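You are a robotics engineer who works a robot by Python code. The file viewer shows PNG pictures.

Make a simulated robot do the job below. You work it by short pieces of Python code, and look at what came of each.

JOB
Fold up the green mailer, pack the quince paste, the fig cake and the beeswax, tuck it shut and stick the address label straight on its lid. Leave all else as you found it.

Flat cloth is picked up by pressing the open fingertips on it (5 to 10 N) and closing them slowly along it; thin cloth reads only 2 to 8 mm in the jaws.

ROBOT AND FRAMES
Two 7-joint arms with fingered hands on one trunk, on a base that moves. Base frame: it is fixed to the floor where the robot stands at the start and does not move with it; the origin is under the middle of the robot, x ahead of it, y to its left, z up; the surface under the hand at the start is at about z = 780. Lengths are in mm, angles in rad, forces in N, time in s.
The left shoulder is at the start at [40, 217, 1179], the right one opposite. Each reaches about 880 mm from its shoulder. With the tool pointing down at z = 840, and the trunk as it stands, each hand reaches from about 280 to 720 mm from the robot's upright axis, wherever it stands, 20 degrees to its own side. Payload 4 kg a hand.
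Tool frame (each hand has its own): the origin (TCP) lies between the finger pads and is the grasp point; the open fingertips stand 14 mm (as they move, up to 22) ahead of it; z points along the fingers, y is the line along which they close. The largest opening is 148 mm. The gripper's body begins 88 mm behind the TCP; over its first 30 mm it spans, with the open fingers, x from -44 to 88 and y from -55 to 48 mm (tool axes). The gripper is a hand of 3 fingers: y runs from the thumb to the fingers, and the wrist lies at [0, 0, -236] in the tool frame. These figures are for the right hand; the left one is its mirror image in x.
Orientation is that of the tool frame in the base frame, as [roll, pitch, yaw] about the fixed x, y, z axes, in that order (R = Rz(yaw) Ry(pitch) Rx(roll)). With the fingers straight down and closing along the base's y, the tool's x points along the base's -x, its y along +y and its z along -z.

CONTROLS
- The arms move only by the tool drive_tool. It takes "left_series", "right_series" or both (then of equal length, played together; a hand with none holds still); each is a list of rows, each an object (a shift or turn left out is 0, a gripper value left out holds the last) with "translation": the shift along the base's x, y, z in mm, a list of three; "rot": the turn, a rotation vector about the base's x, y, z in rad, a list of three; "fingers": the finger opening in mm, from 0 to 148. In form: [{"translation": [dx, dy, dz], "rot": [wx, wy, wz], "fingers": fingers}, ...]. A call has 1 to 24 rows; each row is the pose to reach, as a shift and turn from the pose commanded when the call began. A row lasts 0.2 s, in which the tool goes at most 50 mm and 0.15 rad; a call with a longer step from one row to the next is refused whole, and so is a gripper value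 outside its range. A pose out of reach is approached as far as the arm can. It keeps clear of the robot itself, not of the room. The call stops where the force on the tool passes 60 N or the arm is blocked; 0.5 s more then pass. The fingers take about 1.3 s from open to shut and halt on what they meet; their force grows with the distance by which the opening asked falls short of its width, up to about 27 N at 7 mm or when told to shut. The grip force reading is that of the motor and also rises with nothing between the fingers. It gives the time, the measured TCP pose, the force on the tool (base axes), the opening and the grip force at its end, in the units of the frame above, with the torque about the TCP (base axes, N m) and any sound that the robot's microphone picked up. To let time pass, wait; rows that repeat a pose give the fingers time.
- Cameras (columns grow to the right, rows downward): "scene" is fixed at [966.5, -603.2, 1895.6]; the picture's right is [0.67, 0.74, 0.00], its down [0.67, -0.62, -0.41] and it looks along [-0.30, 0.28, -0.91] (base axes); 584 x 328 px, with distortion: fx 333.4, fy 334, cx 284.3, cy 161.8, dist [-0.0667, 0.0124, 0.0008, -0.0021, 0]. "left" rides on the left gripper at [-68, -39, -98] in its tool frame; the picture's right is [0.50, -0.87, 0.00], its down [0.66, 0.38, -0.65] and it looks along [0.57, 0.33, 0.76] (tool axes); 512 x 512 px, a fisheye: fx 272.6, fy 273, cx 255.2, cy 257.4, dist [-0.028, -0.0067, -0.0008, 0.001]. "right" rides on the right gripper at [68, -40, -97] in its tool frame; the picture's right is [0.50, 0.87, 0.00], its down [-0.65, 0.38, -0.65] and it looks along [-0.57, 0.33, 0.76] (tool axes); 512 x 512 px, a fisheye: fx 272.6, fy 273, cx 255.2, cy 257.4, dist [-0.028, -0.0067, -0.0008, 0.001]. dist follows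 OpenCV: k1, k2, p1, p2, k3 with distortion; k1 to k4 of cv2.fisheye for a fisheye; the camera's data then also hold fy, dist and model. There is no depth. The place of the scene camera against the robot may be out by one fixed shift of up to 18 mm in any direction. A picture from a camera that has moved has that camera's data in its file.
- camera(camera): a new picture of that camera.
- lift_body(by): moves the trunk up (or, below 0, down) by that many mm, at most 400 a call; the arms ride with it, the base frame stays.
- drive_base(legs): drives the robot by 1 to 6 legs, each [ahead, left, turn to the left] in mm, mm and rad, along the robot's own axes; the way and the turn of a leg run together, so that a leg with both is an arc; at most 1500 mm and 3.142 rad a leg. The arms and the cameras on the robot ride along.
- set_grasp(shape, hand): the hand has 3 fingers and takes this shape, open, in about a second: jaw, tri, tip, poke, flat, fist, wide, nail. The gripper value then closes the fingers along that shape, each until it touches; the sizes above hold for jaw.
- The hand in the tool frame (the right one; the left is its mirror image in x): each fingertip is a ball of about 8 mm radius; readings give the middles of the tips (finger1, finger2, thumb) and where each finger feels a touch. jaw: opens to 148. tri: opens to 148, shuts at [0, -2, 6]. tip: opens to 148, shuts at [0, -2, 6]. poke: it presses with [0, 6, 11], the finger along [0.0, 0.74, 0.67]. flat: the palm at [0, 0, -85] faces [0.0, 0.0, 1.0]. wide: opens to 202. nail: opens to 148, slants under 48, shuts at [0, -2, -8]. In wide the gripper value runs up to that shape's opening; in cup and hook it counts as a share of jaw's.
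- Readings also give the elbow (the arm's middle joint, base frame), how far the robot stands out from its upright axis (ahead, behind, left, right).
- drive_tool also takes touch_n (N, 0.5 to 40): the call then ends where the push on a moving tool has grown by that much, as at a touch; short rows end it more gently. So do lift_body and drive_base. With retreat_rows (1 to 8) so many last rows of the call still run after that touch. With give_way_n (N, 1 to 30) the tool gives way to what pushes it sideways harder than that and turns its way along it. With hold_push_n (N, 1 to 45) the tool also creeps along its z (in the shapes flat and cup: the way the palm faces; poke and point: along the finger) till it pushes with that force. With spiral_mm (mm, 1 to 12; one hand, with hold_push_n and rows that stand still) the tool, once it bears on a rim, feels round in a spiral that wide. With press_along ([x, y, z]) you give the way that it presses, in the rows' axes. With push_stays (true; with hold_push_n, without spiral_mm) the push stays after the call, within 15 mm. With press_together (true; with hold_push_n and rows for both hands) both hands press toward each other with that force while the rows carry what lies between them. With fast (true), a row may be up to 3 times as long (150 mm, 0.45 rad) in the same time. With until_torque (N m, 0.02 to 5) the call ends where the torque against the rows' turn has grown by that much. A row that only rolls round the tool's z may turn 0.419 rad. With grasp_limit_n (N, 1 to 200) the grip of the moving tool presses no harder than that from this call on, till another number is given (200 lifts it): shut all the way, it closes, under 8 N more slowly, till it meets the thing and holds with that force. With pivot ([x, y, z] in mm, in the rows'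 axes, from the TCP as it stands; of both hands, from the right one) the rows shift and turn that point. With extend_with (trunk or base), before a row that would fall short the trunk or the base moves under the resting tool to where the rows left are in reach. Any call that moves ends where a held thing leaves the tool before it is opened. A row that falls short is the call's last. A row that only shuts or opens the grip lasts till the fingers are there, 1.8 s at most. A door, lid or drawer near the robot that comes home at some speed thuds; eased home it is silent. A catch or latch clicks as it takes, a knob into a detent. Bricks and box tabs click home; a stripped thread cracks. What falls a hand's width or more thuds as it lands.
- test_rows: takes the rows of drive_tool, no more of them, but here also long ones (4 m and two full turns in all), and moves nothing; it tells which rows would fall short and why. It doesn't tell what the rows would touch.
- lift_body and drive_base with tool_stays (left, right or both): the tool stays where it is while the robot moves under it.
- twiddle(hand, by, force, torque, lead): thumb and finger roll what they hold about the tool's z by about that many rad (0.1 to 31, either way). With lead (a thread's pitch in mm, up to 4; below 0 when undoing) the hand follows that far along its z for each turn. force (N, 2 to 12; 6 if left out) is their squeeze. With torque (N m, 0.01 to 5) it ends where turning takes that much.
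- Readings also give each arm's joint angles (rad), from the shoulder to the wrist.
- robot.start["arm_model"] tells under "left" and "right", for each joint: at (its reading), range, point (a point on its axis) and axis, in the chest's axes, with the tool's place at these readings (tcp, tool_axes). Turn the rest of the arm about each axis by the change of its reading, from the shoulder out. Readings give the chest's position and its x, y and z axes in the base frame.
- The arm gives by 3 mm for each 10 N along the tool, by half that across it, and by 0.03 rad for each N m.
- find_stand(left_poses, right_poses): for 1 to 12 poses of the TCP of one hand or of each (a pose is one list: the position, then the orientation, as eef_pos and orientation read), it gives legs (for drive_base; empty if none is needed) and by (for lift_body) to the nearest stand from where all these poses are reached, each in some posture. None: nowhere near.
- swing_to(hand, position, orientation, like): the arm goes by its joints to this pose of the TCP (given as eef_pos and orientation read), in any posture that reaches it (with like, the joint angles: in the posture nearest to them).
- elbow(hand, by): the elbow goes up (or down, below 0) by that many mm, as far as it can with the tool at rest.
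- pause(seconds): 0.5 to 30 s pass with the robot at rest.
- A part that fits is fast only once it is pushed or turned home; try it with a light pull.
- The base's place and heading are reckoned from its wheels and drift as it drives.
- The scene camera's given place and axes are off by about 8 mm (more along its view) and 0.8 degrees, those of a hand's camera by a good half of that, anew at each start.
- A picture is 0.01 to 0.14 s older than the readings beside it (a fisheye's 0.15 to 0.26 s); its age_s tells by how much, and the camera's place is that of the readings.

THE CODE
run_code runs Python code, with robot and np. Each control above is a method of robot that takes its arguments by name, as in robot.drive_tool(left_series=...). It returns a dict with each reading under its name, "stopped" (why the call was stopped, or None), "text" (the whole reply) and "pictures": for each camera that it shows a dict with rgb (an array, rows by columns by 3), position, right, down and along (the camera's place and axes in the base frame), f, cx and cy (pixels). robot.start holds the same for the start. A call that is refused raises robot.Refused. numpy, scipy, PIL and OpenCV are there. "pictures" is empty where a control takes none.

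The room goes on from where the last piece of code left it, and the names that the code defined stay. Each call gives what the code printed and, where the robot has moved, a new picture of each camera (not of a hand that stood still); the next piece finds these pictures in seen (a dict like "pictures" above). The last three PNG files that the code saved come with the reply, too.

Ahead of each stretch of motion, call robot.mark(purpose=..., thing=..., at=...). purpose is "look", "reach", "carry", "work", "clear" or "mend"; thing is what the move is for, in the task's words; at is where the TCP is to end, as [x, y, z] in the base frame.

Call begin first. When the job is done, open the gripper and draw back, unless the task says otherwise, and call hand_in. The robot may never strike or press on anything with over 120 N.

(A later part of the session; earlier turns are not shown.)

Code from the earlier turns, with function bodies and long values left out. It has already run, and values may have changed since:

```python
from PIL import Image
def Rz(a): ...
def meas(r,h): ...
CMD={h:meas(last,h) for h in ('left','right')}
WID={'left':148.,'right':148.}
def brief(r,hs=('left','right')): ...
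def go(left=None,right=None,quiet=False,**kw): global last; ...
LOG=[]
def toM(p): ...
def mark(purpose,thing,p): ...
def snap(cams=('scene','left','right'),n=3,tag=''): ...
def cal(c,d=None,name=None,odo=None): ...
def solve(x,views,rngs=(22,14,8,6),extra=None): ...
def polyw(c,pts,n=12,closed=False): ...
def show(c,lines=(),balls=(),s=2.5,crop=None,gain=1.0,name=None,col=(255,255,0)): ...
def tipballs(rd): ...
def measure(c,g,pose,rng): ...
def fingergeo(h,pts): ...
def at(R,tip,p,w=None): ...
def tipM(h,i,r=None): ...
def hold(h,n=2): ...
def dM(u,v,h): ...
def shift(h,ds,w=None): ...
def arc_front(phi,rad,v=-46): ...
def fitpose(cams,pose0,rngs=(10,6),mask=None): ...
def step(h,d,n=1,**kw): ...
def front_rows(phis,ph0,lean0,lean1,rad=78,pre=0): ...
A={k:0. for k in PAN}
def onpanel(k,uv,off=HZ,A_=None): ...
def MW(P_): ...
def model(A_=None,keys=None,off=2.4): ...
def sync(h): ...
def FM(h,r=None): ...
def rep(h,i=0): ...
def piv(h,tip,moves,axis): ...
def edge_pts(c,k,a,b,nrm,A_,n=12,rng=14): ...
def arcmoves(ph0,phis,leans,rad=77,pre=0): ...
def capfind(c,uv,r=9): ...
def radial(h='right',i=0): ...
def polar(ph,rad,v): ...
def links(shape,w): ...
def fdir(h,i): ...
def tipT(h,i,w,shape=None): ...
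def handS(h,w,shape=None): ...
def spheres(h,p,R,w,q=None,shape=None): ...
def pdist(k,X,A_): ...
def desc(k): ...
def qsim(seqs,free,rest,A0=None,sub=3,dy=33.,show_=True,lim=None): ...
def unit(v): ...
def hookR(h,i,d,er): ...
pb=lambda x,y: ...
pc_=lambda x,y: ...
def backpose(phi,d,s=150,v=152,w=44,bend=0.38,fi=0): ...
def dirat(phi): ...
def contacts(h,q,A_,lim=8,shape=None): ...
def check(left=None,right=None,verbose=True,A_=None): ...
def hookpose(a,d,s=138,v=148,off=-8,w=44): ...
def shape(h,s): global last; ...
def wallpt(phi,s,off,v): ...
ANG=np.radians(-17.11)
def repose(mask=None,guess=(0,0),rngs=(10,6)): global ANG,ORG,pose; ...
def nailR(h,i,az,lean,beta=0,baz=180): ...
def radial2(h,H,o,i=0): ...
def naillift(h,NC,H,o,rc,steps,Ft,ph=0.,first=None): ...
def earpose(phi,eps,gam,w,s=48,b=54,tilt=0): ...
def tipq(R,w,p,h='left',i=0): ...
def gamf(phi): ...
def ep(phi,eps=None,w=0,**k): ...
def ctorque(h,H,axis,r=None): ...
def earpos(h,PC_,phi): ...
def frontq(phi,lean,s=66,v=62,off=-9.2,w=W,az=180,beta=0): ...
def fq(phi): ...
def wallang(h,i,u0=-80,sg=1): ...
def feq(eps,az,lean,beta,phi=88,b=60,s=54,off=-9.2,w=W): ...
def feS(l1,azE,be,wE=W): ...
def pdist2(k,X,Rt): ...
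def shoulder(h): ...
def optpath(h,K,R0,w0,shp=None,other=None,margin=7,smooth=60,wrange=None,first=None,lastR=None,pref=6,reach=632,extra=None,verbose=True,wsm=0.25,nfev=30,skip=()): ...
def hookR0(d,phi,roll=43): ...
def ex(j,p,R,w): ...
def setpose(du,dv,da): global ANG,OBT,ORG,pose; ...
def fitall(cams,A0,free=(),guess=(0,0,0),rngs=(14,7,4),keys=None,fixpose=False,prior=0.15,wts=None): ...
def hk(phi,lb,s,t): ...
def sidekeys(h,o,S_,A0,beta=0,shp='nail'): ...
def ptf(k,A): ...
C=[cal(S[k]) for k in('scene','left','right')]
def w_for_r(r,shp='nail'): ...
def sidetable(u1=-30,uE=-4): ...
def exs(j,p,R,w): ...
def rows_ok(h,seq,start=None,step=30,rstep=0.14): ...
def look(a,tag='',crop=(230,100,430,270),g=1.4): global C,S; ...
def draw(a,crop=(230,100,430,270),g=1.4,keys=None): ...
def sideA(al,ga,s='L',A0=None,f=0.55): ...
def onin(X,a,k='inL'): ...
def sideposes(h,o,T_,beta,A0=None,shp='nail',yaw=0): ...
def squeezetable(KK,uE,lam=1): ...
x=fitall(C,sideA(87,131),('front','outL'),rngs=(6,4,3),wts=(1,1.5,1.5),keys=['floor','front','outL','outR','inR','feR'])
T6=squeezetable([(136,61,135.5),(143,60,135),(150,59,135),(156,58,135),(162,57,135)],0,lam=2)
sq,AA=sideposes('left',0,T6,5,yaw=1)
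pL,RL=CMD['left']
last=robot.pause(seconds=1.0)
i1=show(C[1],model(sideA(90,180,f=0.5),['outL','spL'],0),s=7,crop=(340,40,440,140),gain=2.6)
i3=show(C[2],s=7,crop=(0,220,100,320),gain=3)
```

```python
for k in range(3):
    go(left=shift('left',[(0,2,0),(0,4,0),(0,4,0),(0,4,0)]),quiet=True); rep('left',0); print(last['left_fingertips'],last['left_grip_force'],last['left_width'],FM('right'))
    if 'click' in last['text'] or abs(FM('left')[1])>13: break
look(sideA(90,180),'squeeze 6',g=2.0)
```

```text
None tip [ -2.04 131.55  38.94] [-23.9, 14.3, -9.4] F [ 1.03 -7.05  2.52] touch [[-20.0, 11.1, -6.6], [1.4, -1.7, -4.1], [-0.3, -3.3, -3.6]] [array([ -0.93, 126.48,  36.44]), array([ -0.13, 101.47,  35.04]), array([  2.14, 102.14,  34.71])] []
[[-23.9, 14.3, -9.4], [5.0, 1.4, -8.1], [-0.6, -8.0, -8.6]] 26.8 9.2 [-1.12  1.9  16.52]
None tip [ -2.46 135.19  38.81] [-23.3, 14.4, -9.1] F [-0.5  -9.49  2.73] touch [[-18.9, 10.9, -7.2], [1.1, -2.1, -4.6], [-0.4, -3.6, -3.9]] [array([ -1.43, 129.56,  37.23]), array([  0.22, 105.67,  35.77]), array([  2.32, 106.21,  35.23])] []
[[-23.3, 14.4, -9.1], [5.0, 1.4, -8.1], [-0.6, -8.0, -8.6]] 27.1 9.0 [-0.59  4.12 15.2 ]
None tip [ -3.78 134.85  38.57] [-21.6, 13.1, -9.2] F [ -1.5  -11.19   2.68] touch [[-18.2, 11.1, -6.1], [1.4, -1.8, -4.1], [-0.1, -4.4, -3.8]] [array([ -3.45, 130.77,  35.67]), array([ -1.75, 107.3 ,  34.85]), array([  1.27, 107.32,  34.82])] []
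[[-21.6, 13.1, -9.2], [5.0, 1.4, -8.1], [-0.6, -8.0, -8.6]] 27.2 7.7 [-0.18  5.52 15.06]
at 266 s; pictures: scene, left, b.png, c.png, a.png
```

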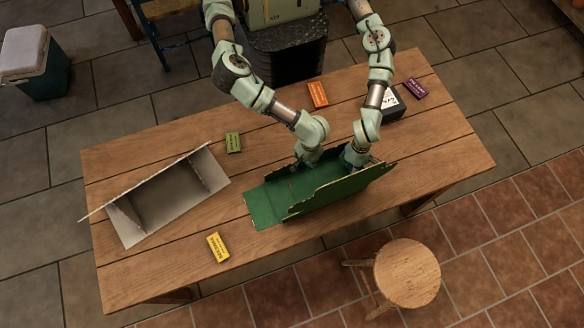

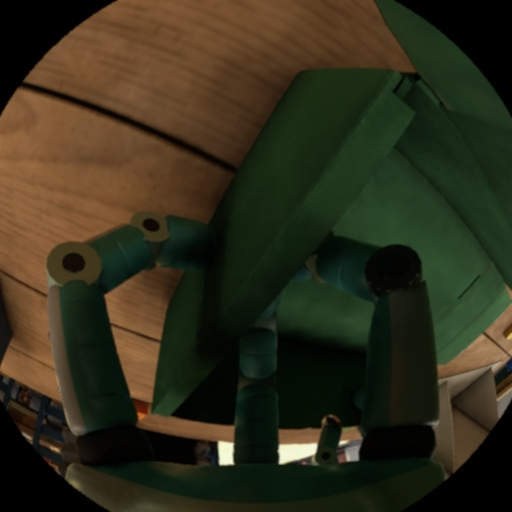

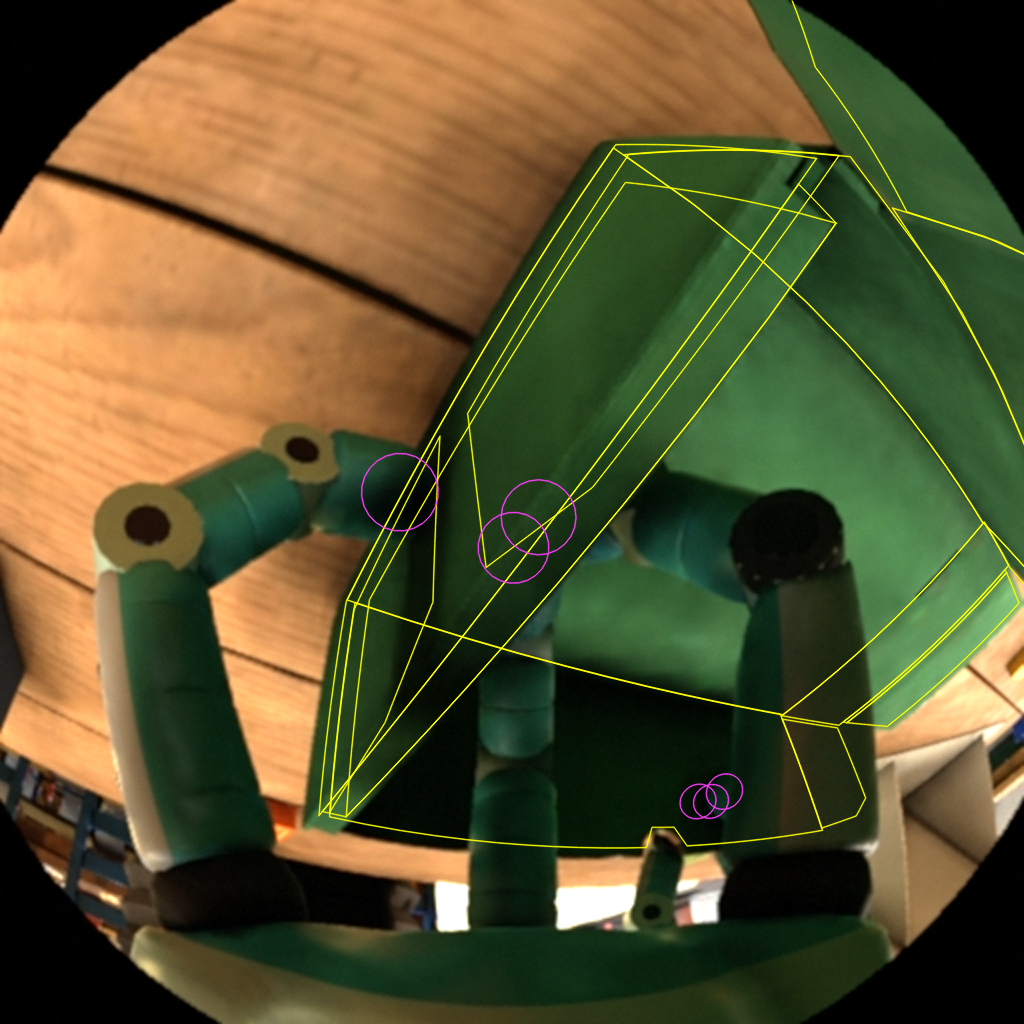

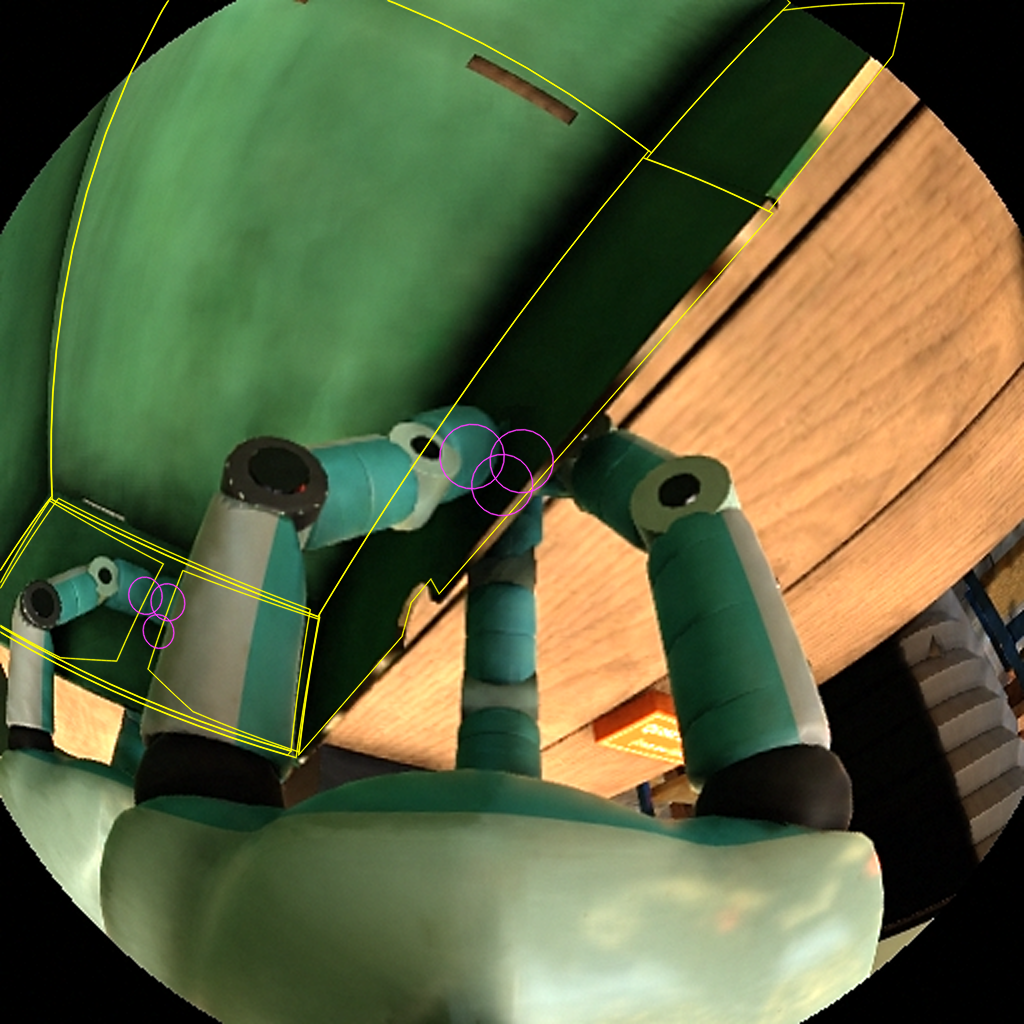

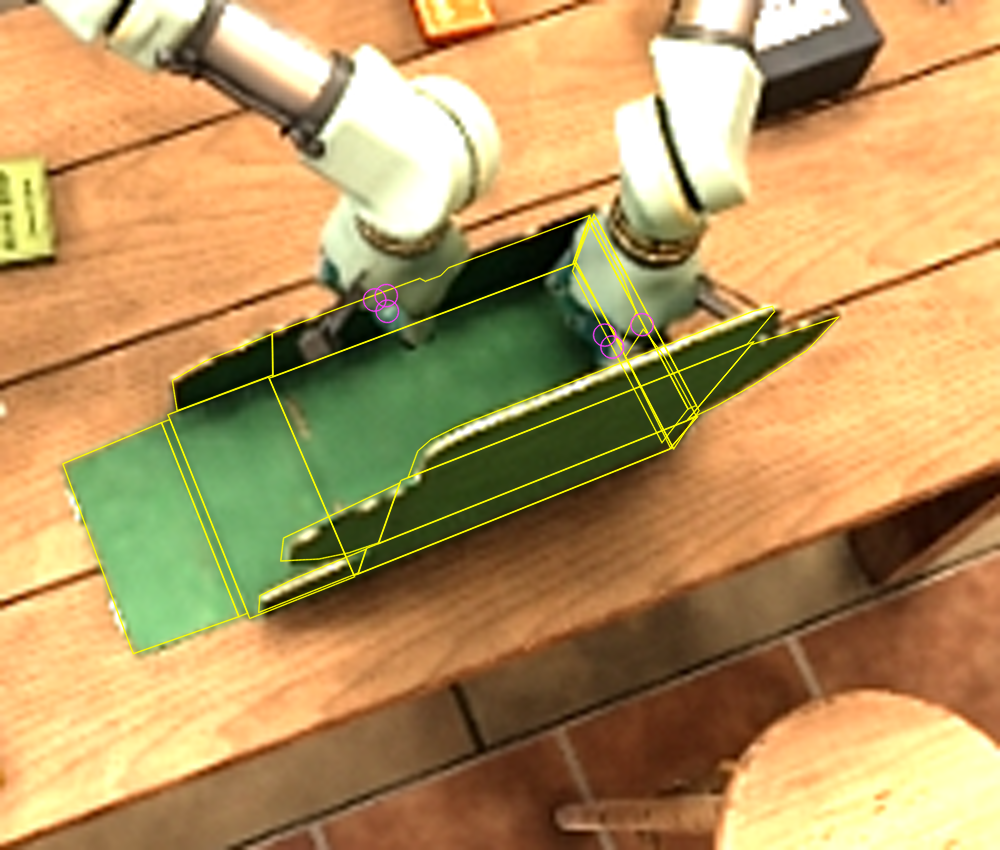

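```python
for i in range(2):
    last=robot.pause(seconds=1.0); rep('left',0); print(last['left_fingertips'],last['left_grip_force'],last['left_width'],last['left_ft_torque'])
S=snap(tag='squeeze 7'); C=[cal(S[k]) for k in('scene','left','right')]
old=[L for L in LOG if L['tag'] in('squeeze 4','squeeze 5','squeeze 6')]+[S]
Image.fromarray(np.vstack([np.hstack([show(cal(o['right']),s=6,crop=(15,225,85,275),gain=3) for o in old]),np.hstack([show(cal(o['left']),s=6,crop=(360,55,430,135),gain=2.6) for o in old])])).save('e.png')
```

```text
None tip [ -3.88 135.24  38.81] [-21.6, 13.1, -9.2] F [ -1.38 -10.6    2.51] touch [[-17.6, 9.9, -7.3], [0.6, -2.1, -4.2], None] [array([ -2.89, 130.11,  37.21]), array([ -1.14, 108.26,  35.18])] []
[[-21.6, 13.1, -9.2], [5.0, 1.4, -8.1], [-0.6, -8.0, -8.6]] 26.9 7.7 [-0.19, 0.06, 0.0]
None tip [ -3.74 134.36  37.94] [-20.1, 12.7, -9.2] F [ -1.96 -10.2    2.5 ] touch [[-17.7, 10.2, -6.6], [0.5, -1.8, -4.2], None] [array([ -2.52, 130.93,  35.58]), array([ -0.83, 109.11,  34.25])] []
[[-20.1, 12.7, -9.2], [5.0, 1.4, -8.1], [-0.6, -8.0, -8.6]] 26.9 7.6 [-0.2, 0.02, -0.06]
at 268 s; pictures: scene, e.png
```

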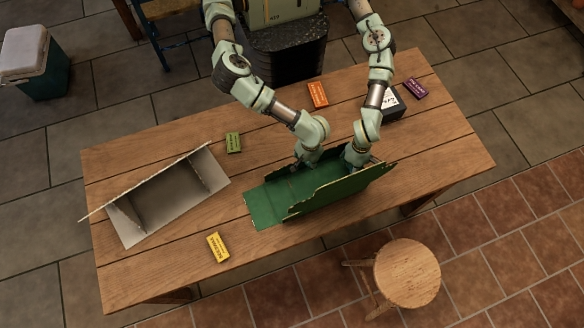

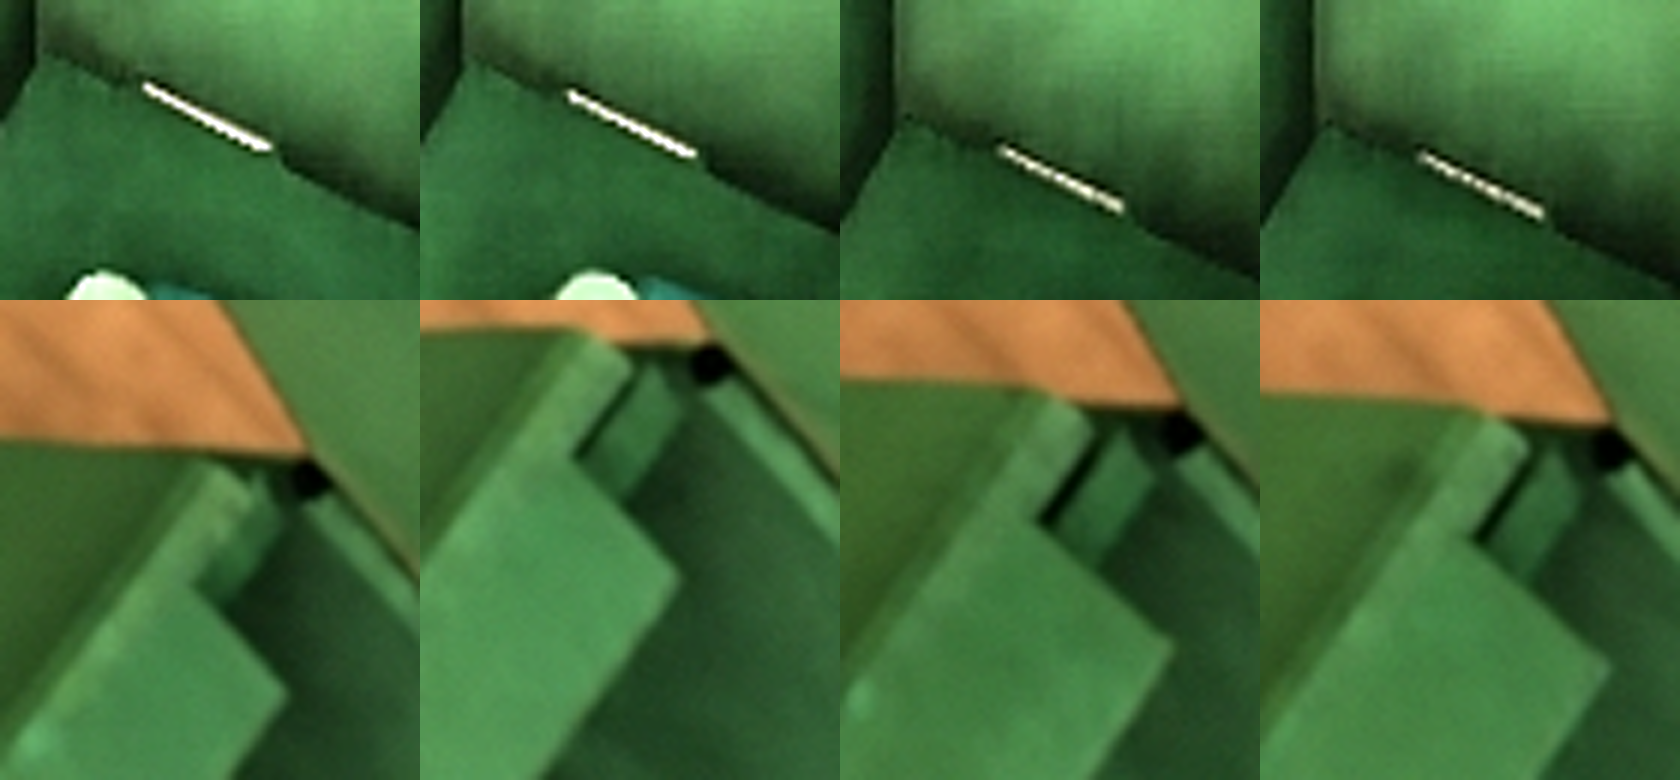

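```python
import inspect
names=[n for n,v in globals().items() if callable(v) and getattr(v,'__module__',None) in (None,'__main__',globals().get('__name__')) and not n.startswith('_')]
S=snap()
from PIL import Image
def sv(c,name,crop=None,s=2,g=1.0):
    im=np.clip(c['rgb'].astype(float)*g,0,255).astype(np.uint8)
    I=Image.fromarray(im)
    if crop: I=I.crop(crop)
    I=I.resize((int(I.width*s),int(I.height*s)),Image.BICUBIC); I.save(name)
sv(S['scene'],'s1.png',None,2.5,1.3)
sv(S['left'],'l1.png',None,2,1.3)
sv(S['right'],'r1.png',None,2,1.3)
```

```text
at 268 s; pictures: s1.png, l1.png, r1.png
```

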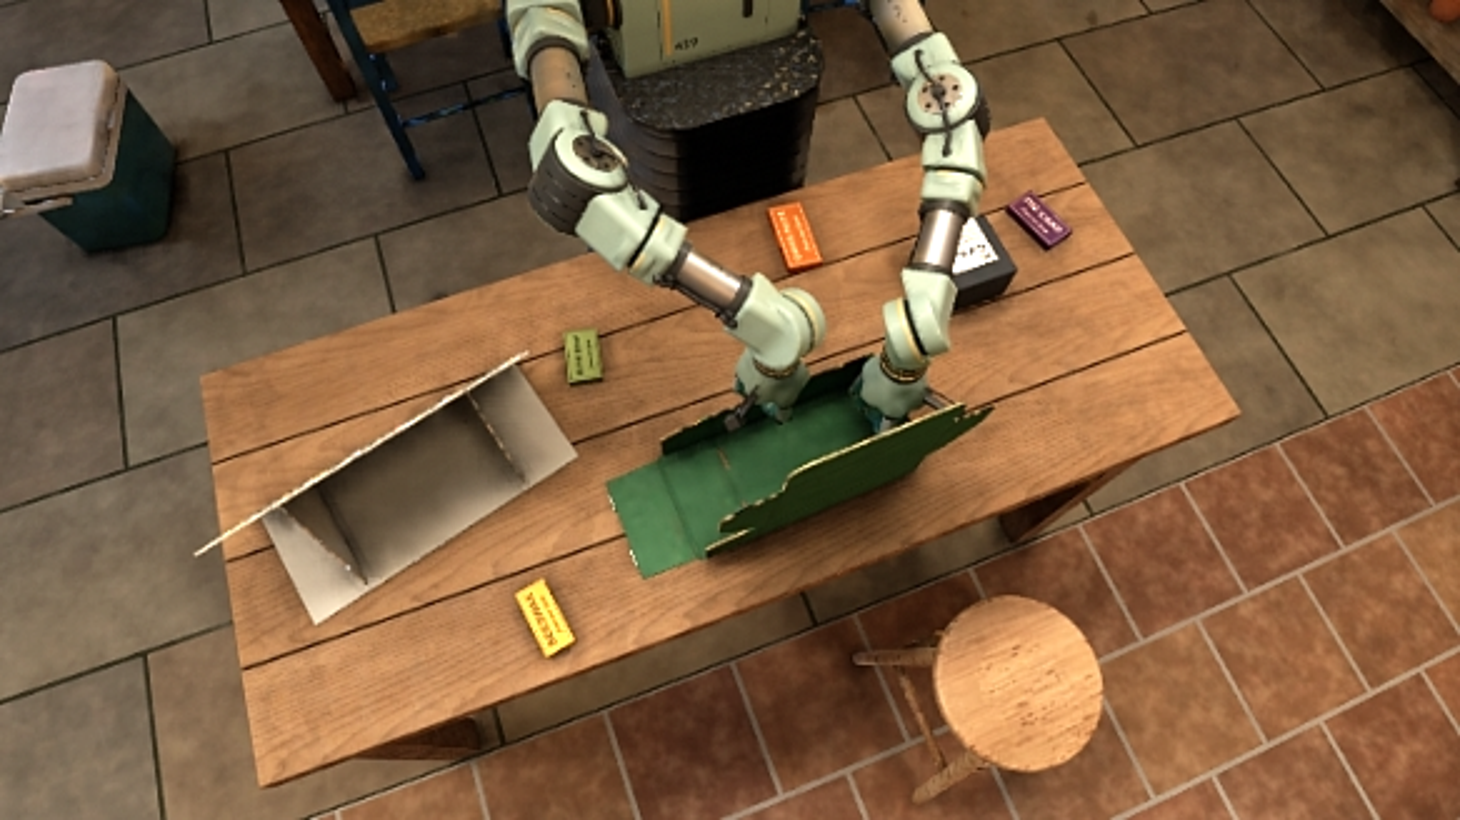

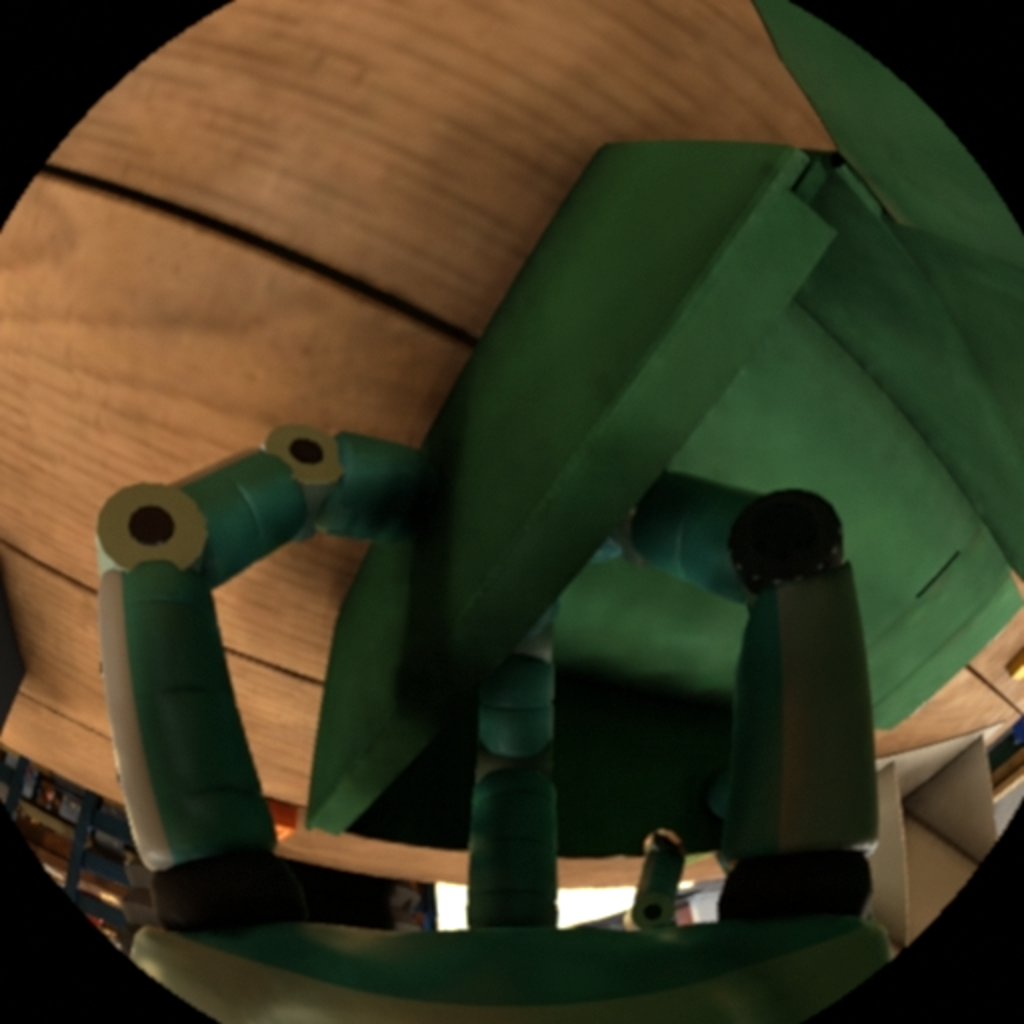

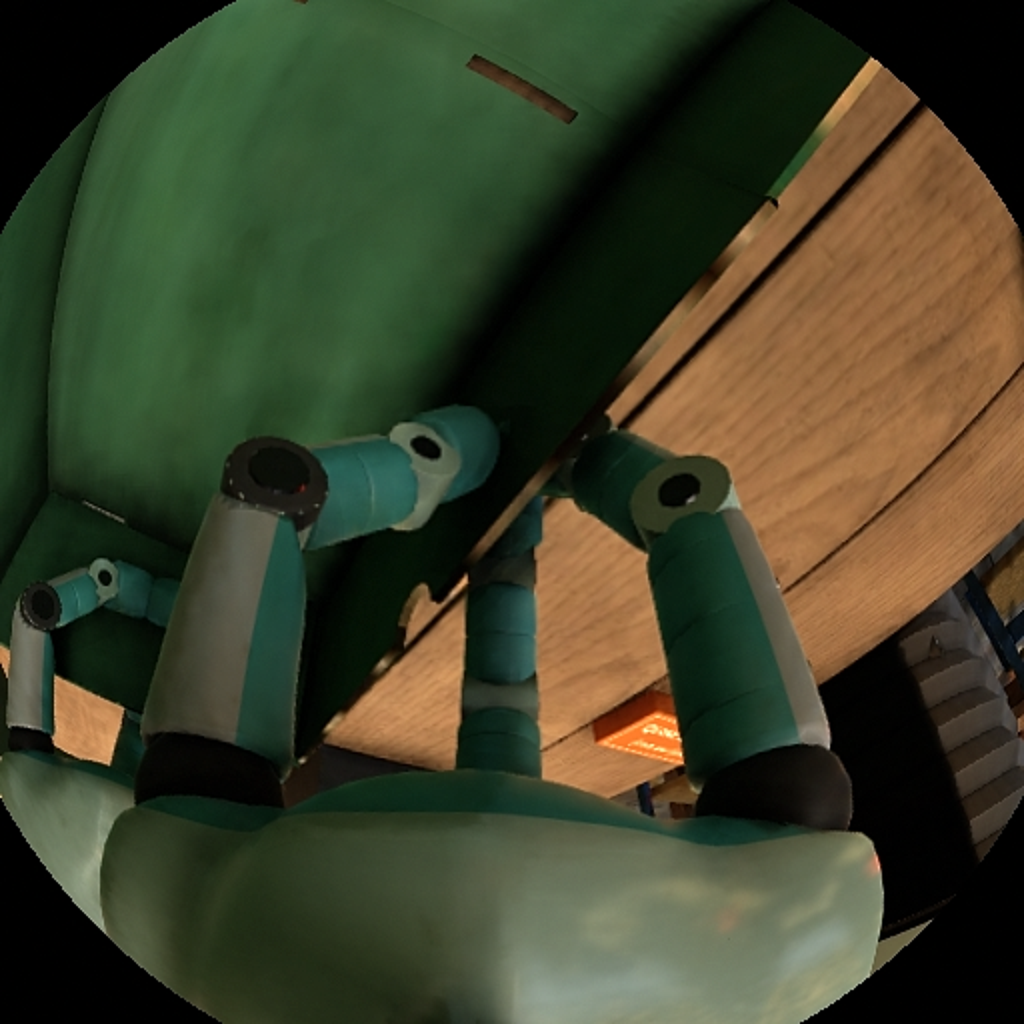

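```python
S=snap(n=6); C=[cal(S[k]) for k in('scene','left','right')]
sv(S['right'],'r2.png',(0,215,130,400),6,2.6)
sv(S['left'],'l2.png',(330,50,490,190),6,2.0)
for w in (0,10,20,30,40,50,60,80): print(w,np.round(links('nail',w),1).tolist())
p,R=meas(last,'left'); print(toM(p), [tipM('left',i) for i in range(3)], toM(CMD['left'][0]))
Q=Rz(-ANG); print((Q@R).round(3), (Q@R@fdir('left',0)).round(3))
rep('left'); rep('right')
x=fitall(C,A,(),keys=['floor','front','outR','inR','feR'])
```

```text
0 [[52.0, -44.0], [30.0, -15.0], [7.0, -8.0]]
10 [[55.4, -45.1], [35.2, -15.3], [12.2, -8.0]]
20 [[58.8, -46.3], [40.5, -15.7], [17.5, -8.0]]
30 [[62.2, -47.4], [45.7, -16.0], [22.7, -8.0]]
40 [[65.6, -48.5], [50.9, -16.4], [27.9, -8.0]]
50 [[66.7, -49.0], [53.3, -16.2], [32.8, -5.3]]
60 [[66.2, -49.0], [53.8, -15.7], [37.6, -0.8]]
80 [[56.0, -47.0], [52.0, -16.0], [48.0, 6.0]]
[ -1.78 110.24  29.9 ] [array([ -3.74, 134.36,  37.94]), array([ -6.15, 106.91,  37.79]), array([  4.7 , 107.22,  39.24])] [  0.01 116.59  30.9 ]
[[-0.49 -0.87  0.09]
 [-0.87  0.49 -0.04]
 [-0.01 -0.1  -0.99]] [-0.01  1.   -0.04]
None tip [ -3.74 134.36  37.94] [-20.1, 12.7, -9.2] F [ -1.96 -10.2    2.5 ] touch [[-17.7, 10.2, -6.6], [0.5, -1.8, -4.2], None] [array([ -2.52, 130.93,  35.58]), array([ -0.83, 109.11,  34.25])] []
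None tip [-87.37 -41.48  55.91] [4.3, 4.1, 5.0] F [ 0.25  5.02 15.15] touch [None, None, [0.1, -4.6, 4.5]] [array([-78.92, -36.78,  55.77])] []
shift [0.24 2.02 0.54] {} med 1.12 {'s:floor': 36, 's:front': 11, 's:outR': 3, 's:inR': 41, 's:feR': 17, 'l:floor': 17, 'l:front': 4, 'l:inR': 4, 'r:front': 20, 'r:outR': 4, 'r:feR': 6}
at 268 s; pictures: r2.png, l2.png
```

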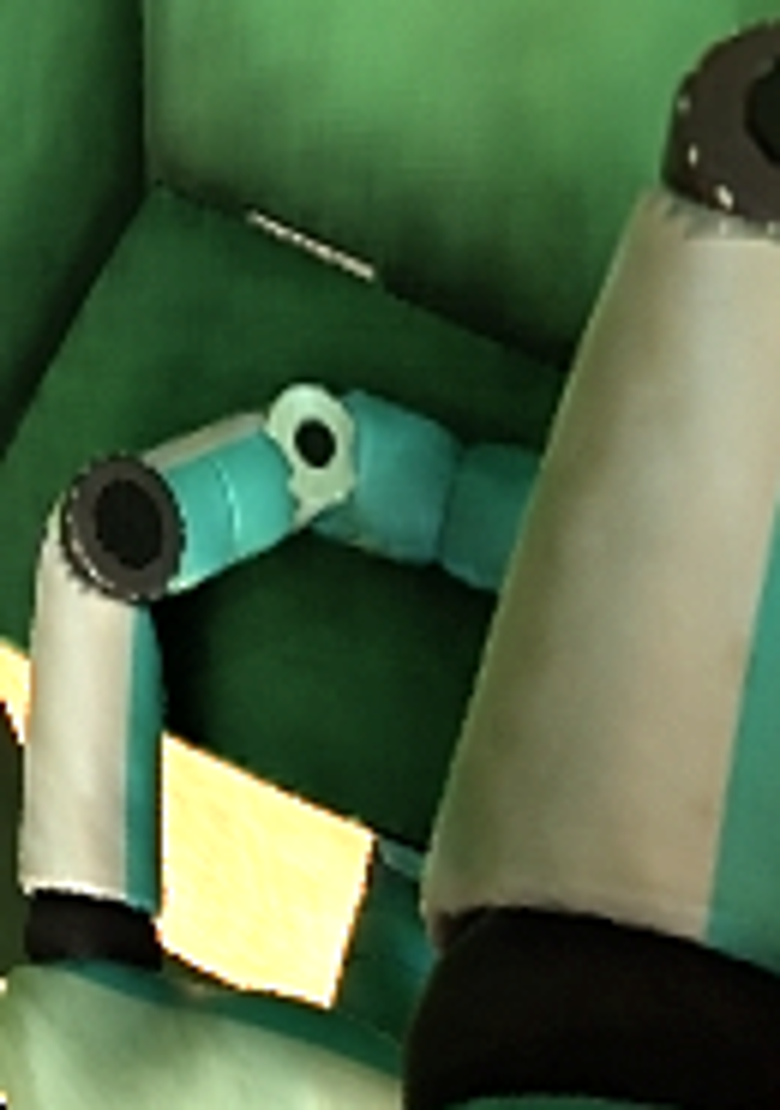

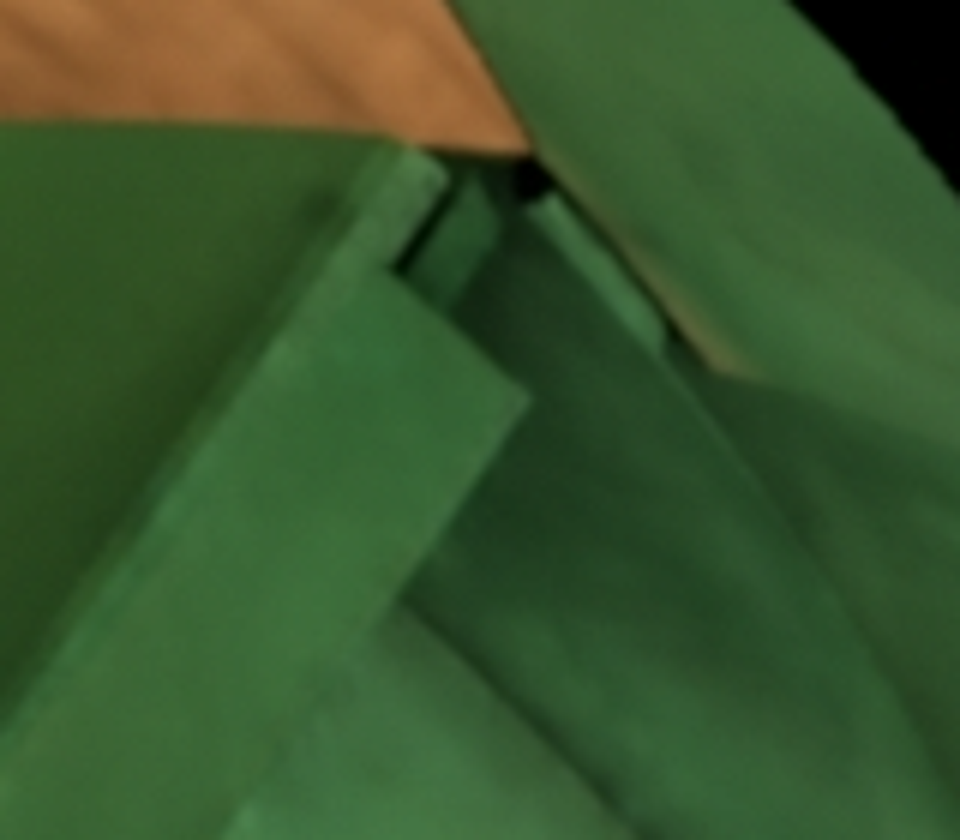

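```python
A=sideA(90,166)
p0,R0=CMD['left']
seq=[(p0+dM(0,-1,0),R0,40),(p0+dM(0,-2,-5),R0,54),(p0+dM(0,-2,-14),R0,56),(p0+dM(0,-1,-19),R0,54)]
for q in seq: print(contacts('left',q,A,6))
mark('work','inner panel of the green mailer (left)',seq[-1][0]+dM(0,7,0))
r=go(left=seq+[seq[-1]],quiet=True); rep('left',0); rep('left',1); rep('right')
```

```text
['inL~f1.2 -2', 'duL~cam 1']
['inL~f1.2 0', 'duL~cam 1']
['inL~f1.2 -2', 'duL~cam 0']
['floor~f1.2 3', 'inL~f1.2 -4', 'duL~cam -0']
None tip [ -1.66 153.19  13.2 ] [-31.0, 18.6, -5.0] F [-0.7   0.17 -0.1 ] touch None [] []
None tip [-30.36  99.69  12.82] [29.7, 17.6, -5.2] F [-0.7   0.17 -0.1 ] touch None [] []
None tip [-87.34 -41.56  55.9 ] [4.3, 4.1, 5.0] F [-1.73  2.14 15.9 ] touch [None, None, [0.6, -3.4, 4.4]] [array([-80.04, -37.45,  55.96])] []
at 272 s; pictures: scene, left
```

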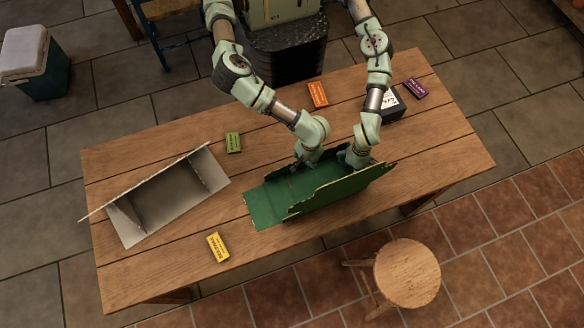

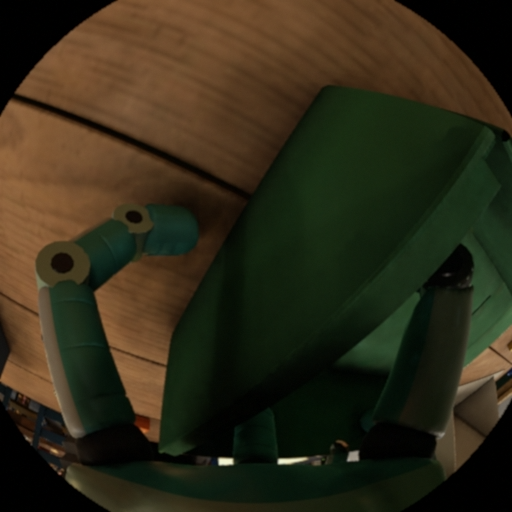

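```python
p0,R0=CMD['left']
seq=[(p0+dM(0,2,0),R0,35),(p0+dM(0,5,0),R0,15),(p0+dM(0,7,0),R0,0)]
r=go(left=seq+[seq[-1]]*6,quiet=True); rep('left',0); rep('left',1); rep('right'); print(last['text'])
S=snap(n=4); sv(S['right'],'r3.png',(0,215,130,400),5,2.6)
```

```text
None tip [  0.24 137.28  22.82] [-11.6, 6.0, -11.6] F [-1.96 -5.13  1.28] touch [[-5.6, 3.8, -4.3], [1.8, -1.9, -9.4], [-4.8, -13.7, -5.1]] [array([ -0.17, 130.72,  15.69]), array([  0.68, 121.66,  21.22]), array([ 14.52, 121.46,  18.11])] []
None tip [ -3.97 114.47  25.49] [10.3, -1.8, -13.8] F [-1.96 -5.13  1.28] touch [[-5.6, 3.8, -4.3], [1.8, -1.9, -9.4], [-4.8, -13.7, -5.1]] [array([ -0.17, 130.72,  15.69]), array([  0.68, 121.66,  21.22]), array([ 14.52, 121.46,  18.11])] []
None tip [-87.19 -42.57  55.5 ] [4.3, 4.1, 5.0] F [-0.56  3.77 15.55] touch [None, None, [-0.2, -3.9, 4.3]] [array([-79.42, -37.63,  55.63])] []
time_s: 274.2
left_eef_pos: [803.1, -101.9, 792.7]
left_orientation: [-3.048, 0.011, -2.434]
left_wrist_force: [-1.4, -2.5, -0.2]
left_mean force: [-3.6, -4.15, 1.28]
left_ft_torque: [0.14, 0.02, -0.16]
left_width: 18.9
left_grip_force: 27.5
left_shape: nail
left_fingertips: [[-11.6, 6.0, -11.6], [10.3, -1.8, -13.8], [0.5, -18.6, -11.8]]
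left_touch: [[-5.6, 3.8, -4.3], [1.8, -1.9, -9.4], [-4.8, -13.7, -5.1]]
left_joint angles: [1.569, 0.026, -2.094, 0.724, -1.573, 1.344, -0.232]
left_elbow: [615.8, 125.0, 1111.0]
right_eef_pos: [669.1, -225.4, 841.2]
right_orientation: [3.069, 0.003, -1.864]
right_wrist_force: [2.3, 2.2, 14.1]
right_mean force: [0.76, 3.73, 15.55]
right_still pressing with: 16
right_ft_torque: [0.01, -0.02, -0.01]
right_width: 5.2
right_grip_force: 27.4
right_shape: jaw
right_fingertips: [[4.3, 4.1, 5.0], [-4.7, 3.6, 4.9], [0.4, -7.9, 3.1]]
right_touch: [-, -, [-0.2, -3.9, 4.3]]
right_joint angles: [1.765, 0.223, -2.159, 1.183, -1.518, 1.431, 0.309]
right_elbow: [434.4, -317.8, 1181.8]
left joints allow a turn about the tool's z of: [2.618, -3.142]
trunk travel left (down, up): [-297.0, 209.0]
robot x, y, heading: [164.7, 81.4, -0.368]
stands out: [746.0, 276.0, 284.0, 354.0]
chest position: [168.1, 81.0, 1125.9]
chest axes: [[0.9319, -0.3626, -0.004], [0.3626, 0.9319, 0.0001], [0.0037, -0.0015, 1.0]]
stops so far: 2
at 274 s; pictures: scene, left, r3.png
```

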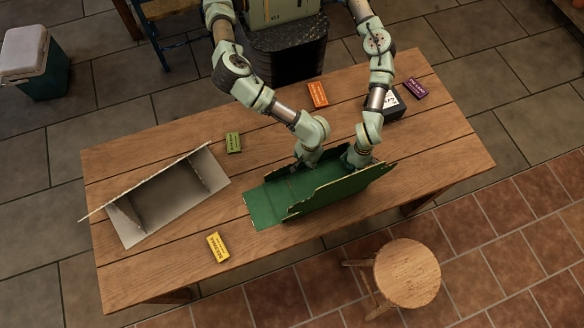

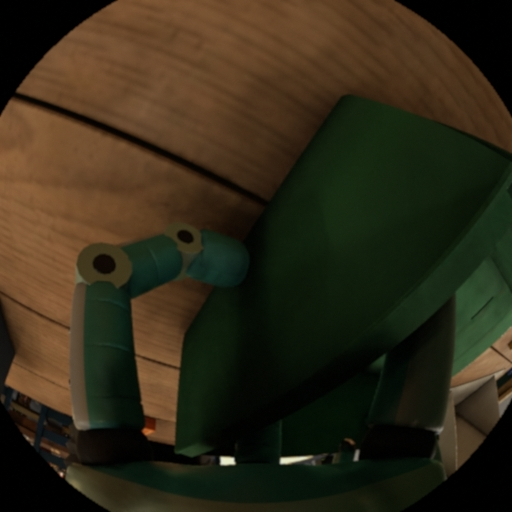

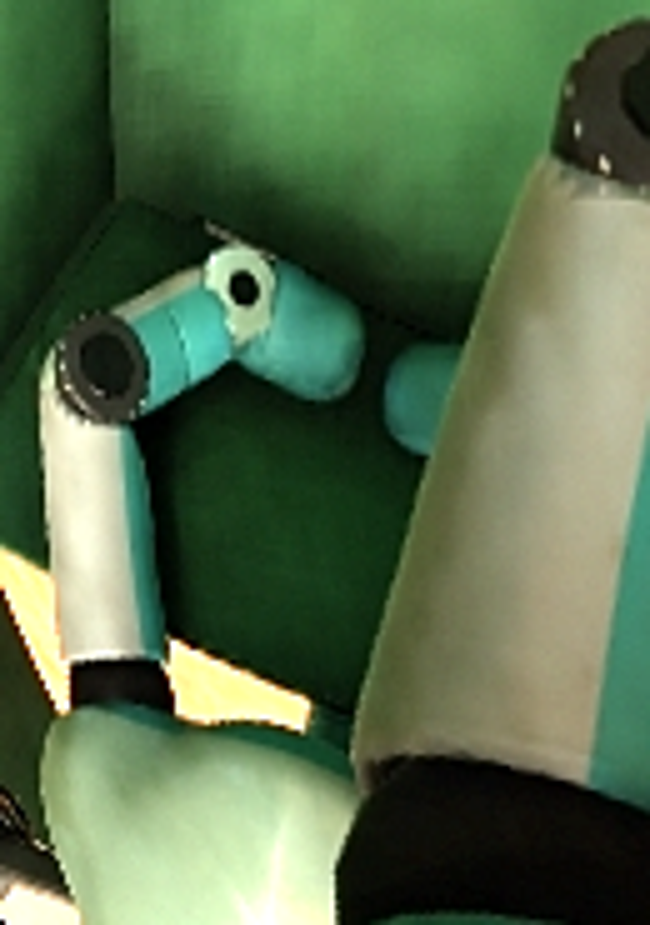

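```python
S=snap(n=8); C=[cal(S[k]) for k in('scene','left','right')]
x=fitall(C,A,(),keys=['floor','front','outR','inR','feR'])
sv(S['right'],'r4.png',(10,235,90,295),12,3.0)
sv(S['left'],'l4.png',(400,100,512,300),5,2.5)
sv(S['scene'],'s4.png',(310,130,410,200),10,1.6)
```

```text
shift [ 0.81 -0.14  0.36] {} med 0.76 {'s:floor': 37, 's:front': 12, 's:outR': 2, 's:inR': 41, 's:feR': 17, 'l:floor': 17, 'l:front': 2, 'l:inR': 8, 'r:front': 21, 'r:outR': 3, 'r:feR': 6}
at 274 s; pictures: r4.png, l4.png, s4.png
```

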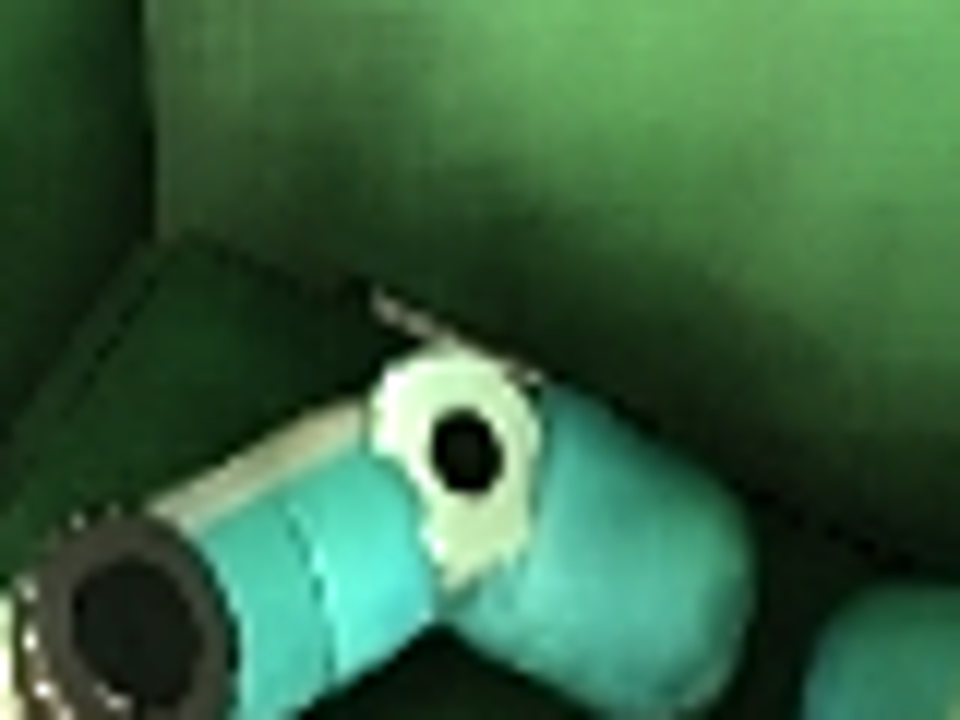

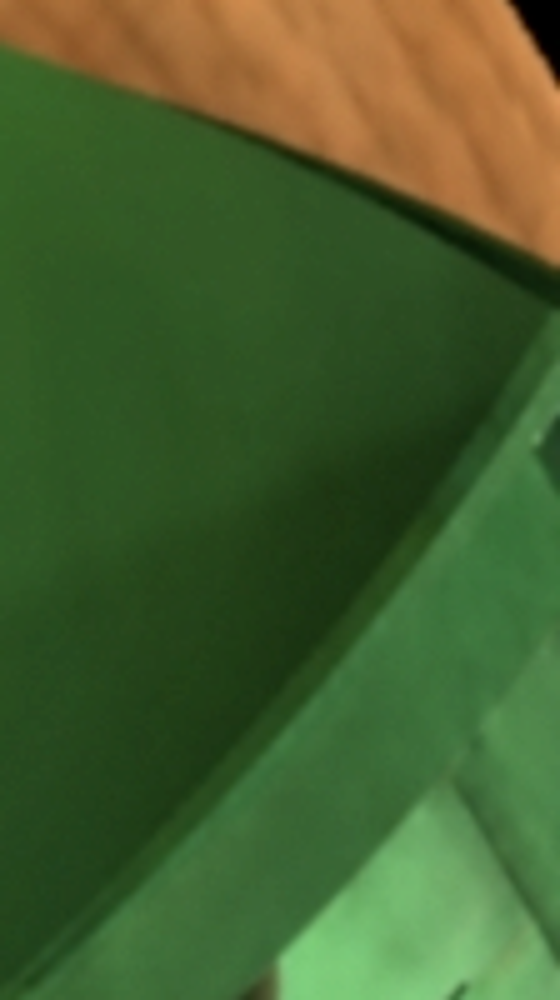

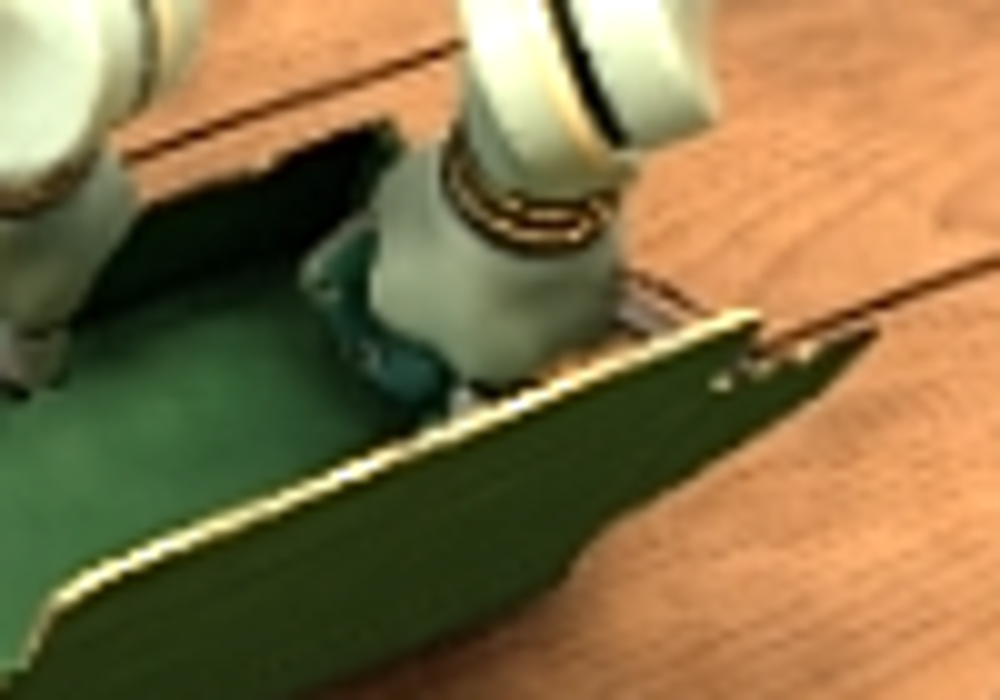

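```python
def snd(): return [l for l in last['text'].split('\n') if any(k in l for k in('sound','click','thud','heard','micro'))]
r=go(left=shift('left',[(0,-0.5,-2.5),(0,-1,-5),(0,-1,-7),(0,-1,-7),(0,-1,-7)]),quiet=True); rep('left',0); rep('left',1); rep('right'); print(snd(), [k for k in last if k not in('text','pictures')])
S=snap(n=6); sv(S['right'],'r5.png',(10,235,90,295),10,3.0)
```

```text
None tip [  0.57 137.05  22.67] [-11.6, 6.0, -11.6] F [-2.91  0.31 10.69] touch [[-5.7, 2.5, -4.2], [1.9, -3.6, -9.3], [-5.4, -13.4, -4.6]] [array([  1.38, 129.96,  15.54]), array([  2.44, 120.51,  21.07]), array([ 14.95, 121.89,  17.47])] []
None tip [ -2.36 115.2   25.61] [8.8, -2.5, -14.1] F [-2.91  0.31 10.69] touch [[-5.7, 2.5, -4.2], [1.9, -3.6, -9.3], [-5.4, -13.4, -4.6]] [array([  1.38, 129.96,  15.54]), array([  2.44, 120.51,  21.07]), array([ 14.95, 121.89,  17.47])] []
None tip [-86.9  -42.16  54.49] [4.3, 4.1, 5.0] F [ 0.91  1.36 15.41] touch [None, None, [0.5, -3.7, 3.9]] [array([-79.27, -37.92,  55.05])] []
[] ['stopped', 'time_s', 'left_eef_pos', 'left_orientation', 'left_wrist_force', 'left_mean force', 'left_ft_torque', 'left_width', 'left_grip_force', 'left_shape', 'left_fingertips', 'left_touch', 'left_joint angles', 'left_elbow', 'right_eef_pos', 'right_orientation', 'right_wrist_force', 'right_mean force', 'right_still pressing with', 'right_ft_torque', 'right_width', 'right_grip_force', 'right_shape', 'right_fingertips', 'right_touch', 'right_joint angles', 'right_elbow', "left joints allow a turn about the tool's z of", 'trunk travel left (down, up)', 'robot x, y, heading', 'stands out', 'chest position', 'chest axes', 'stops so far']
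at 275 s; pictures: scene, left, r5.png
```

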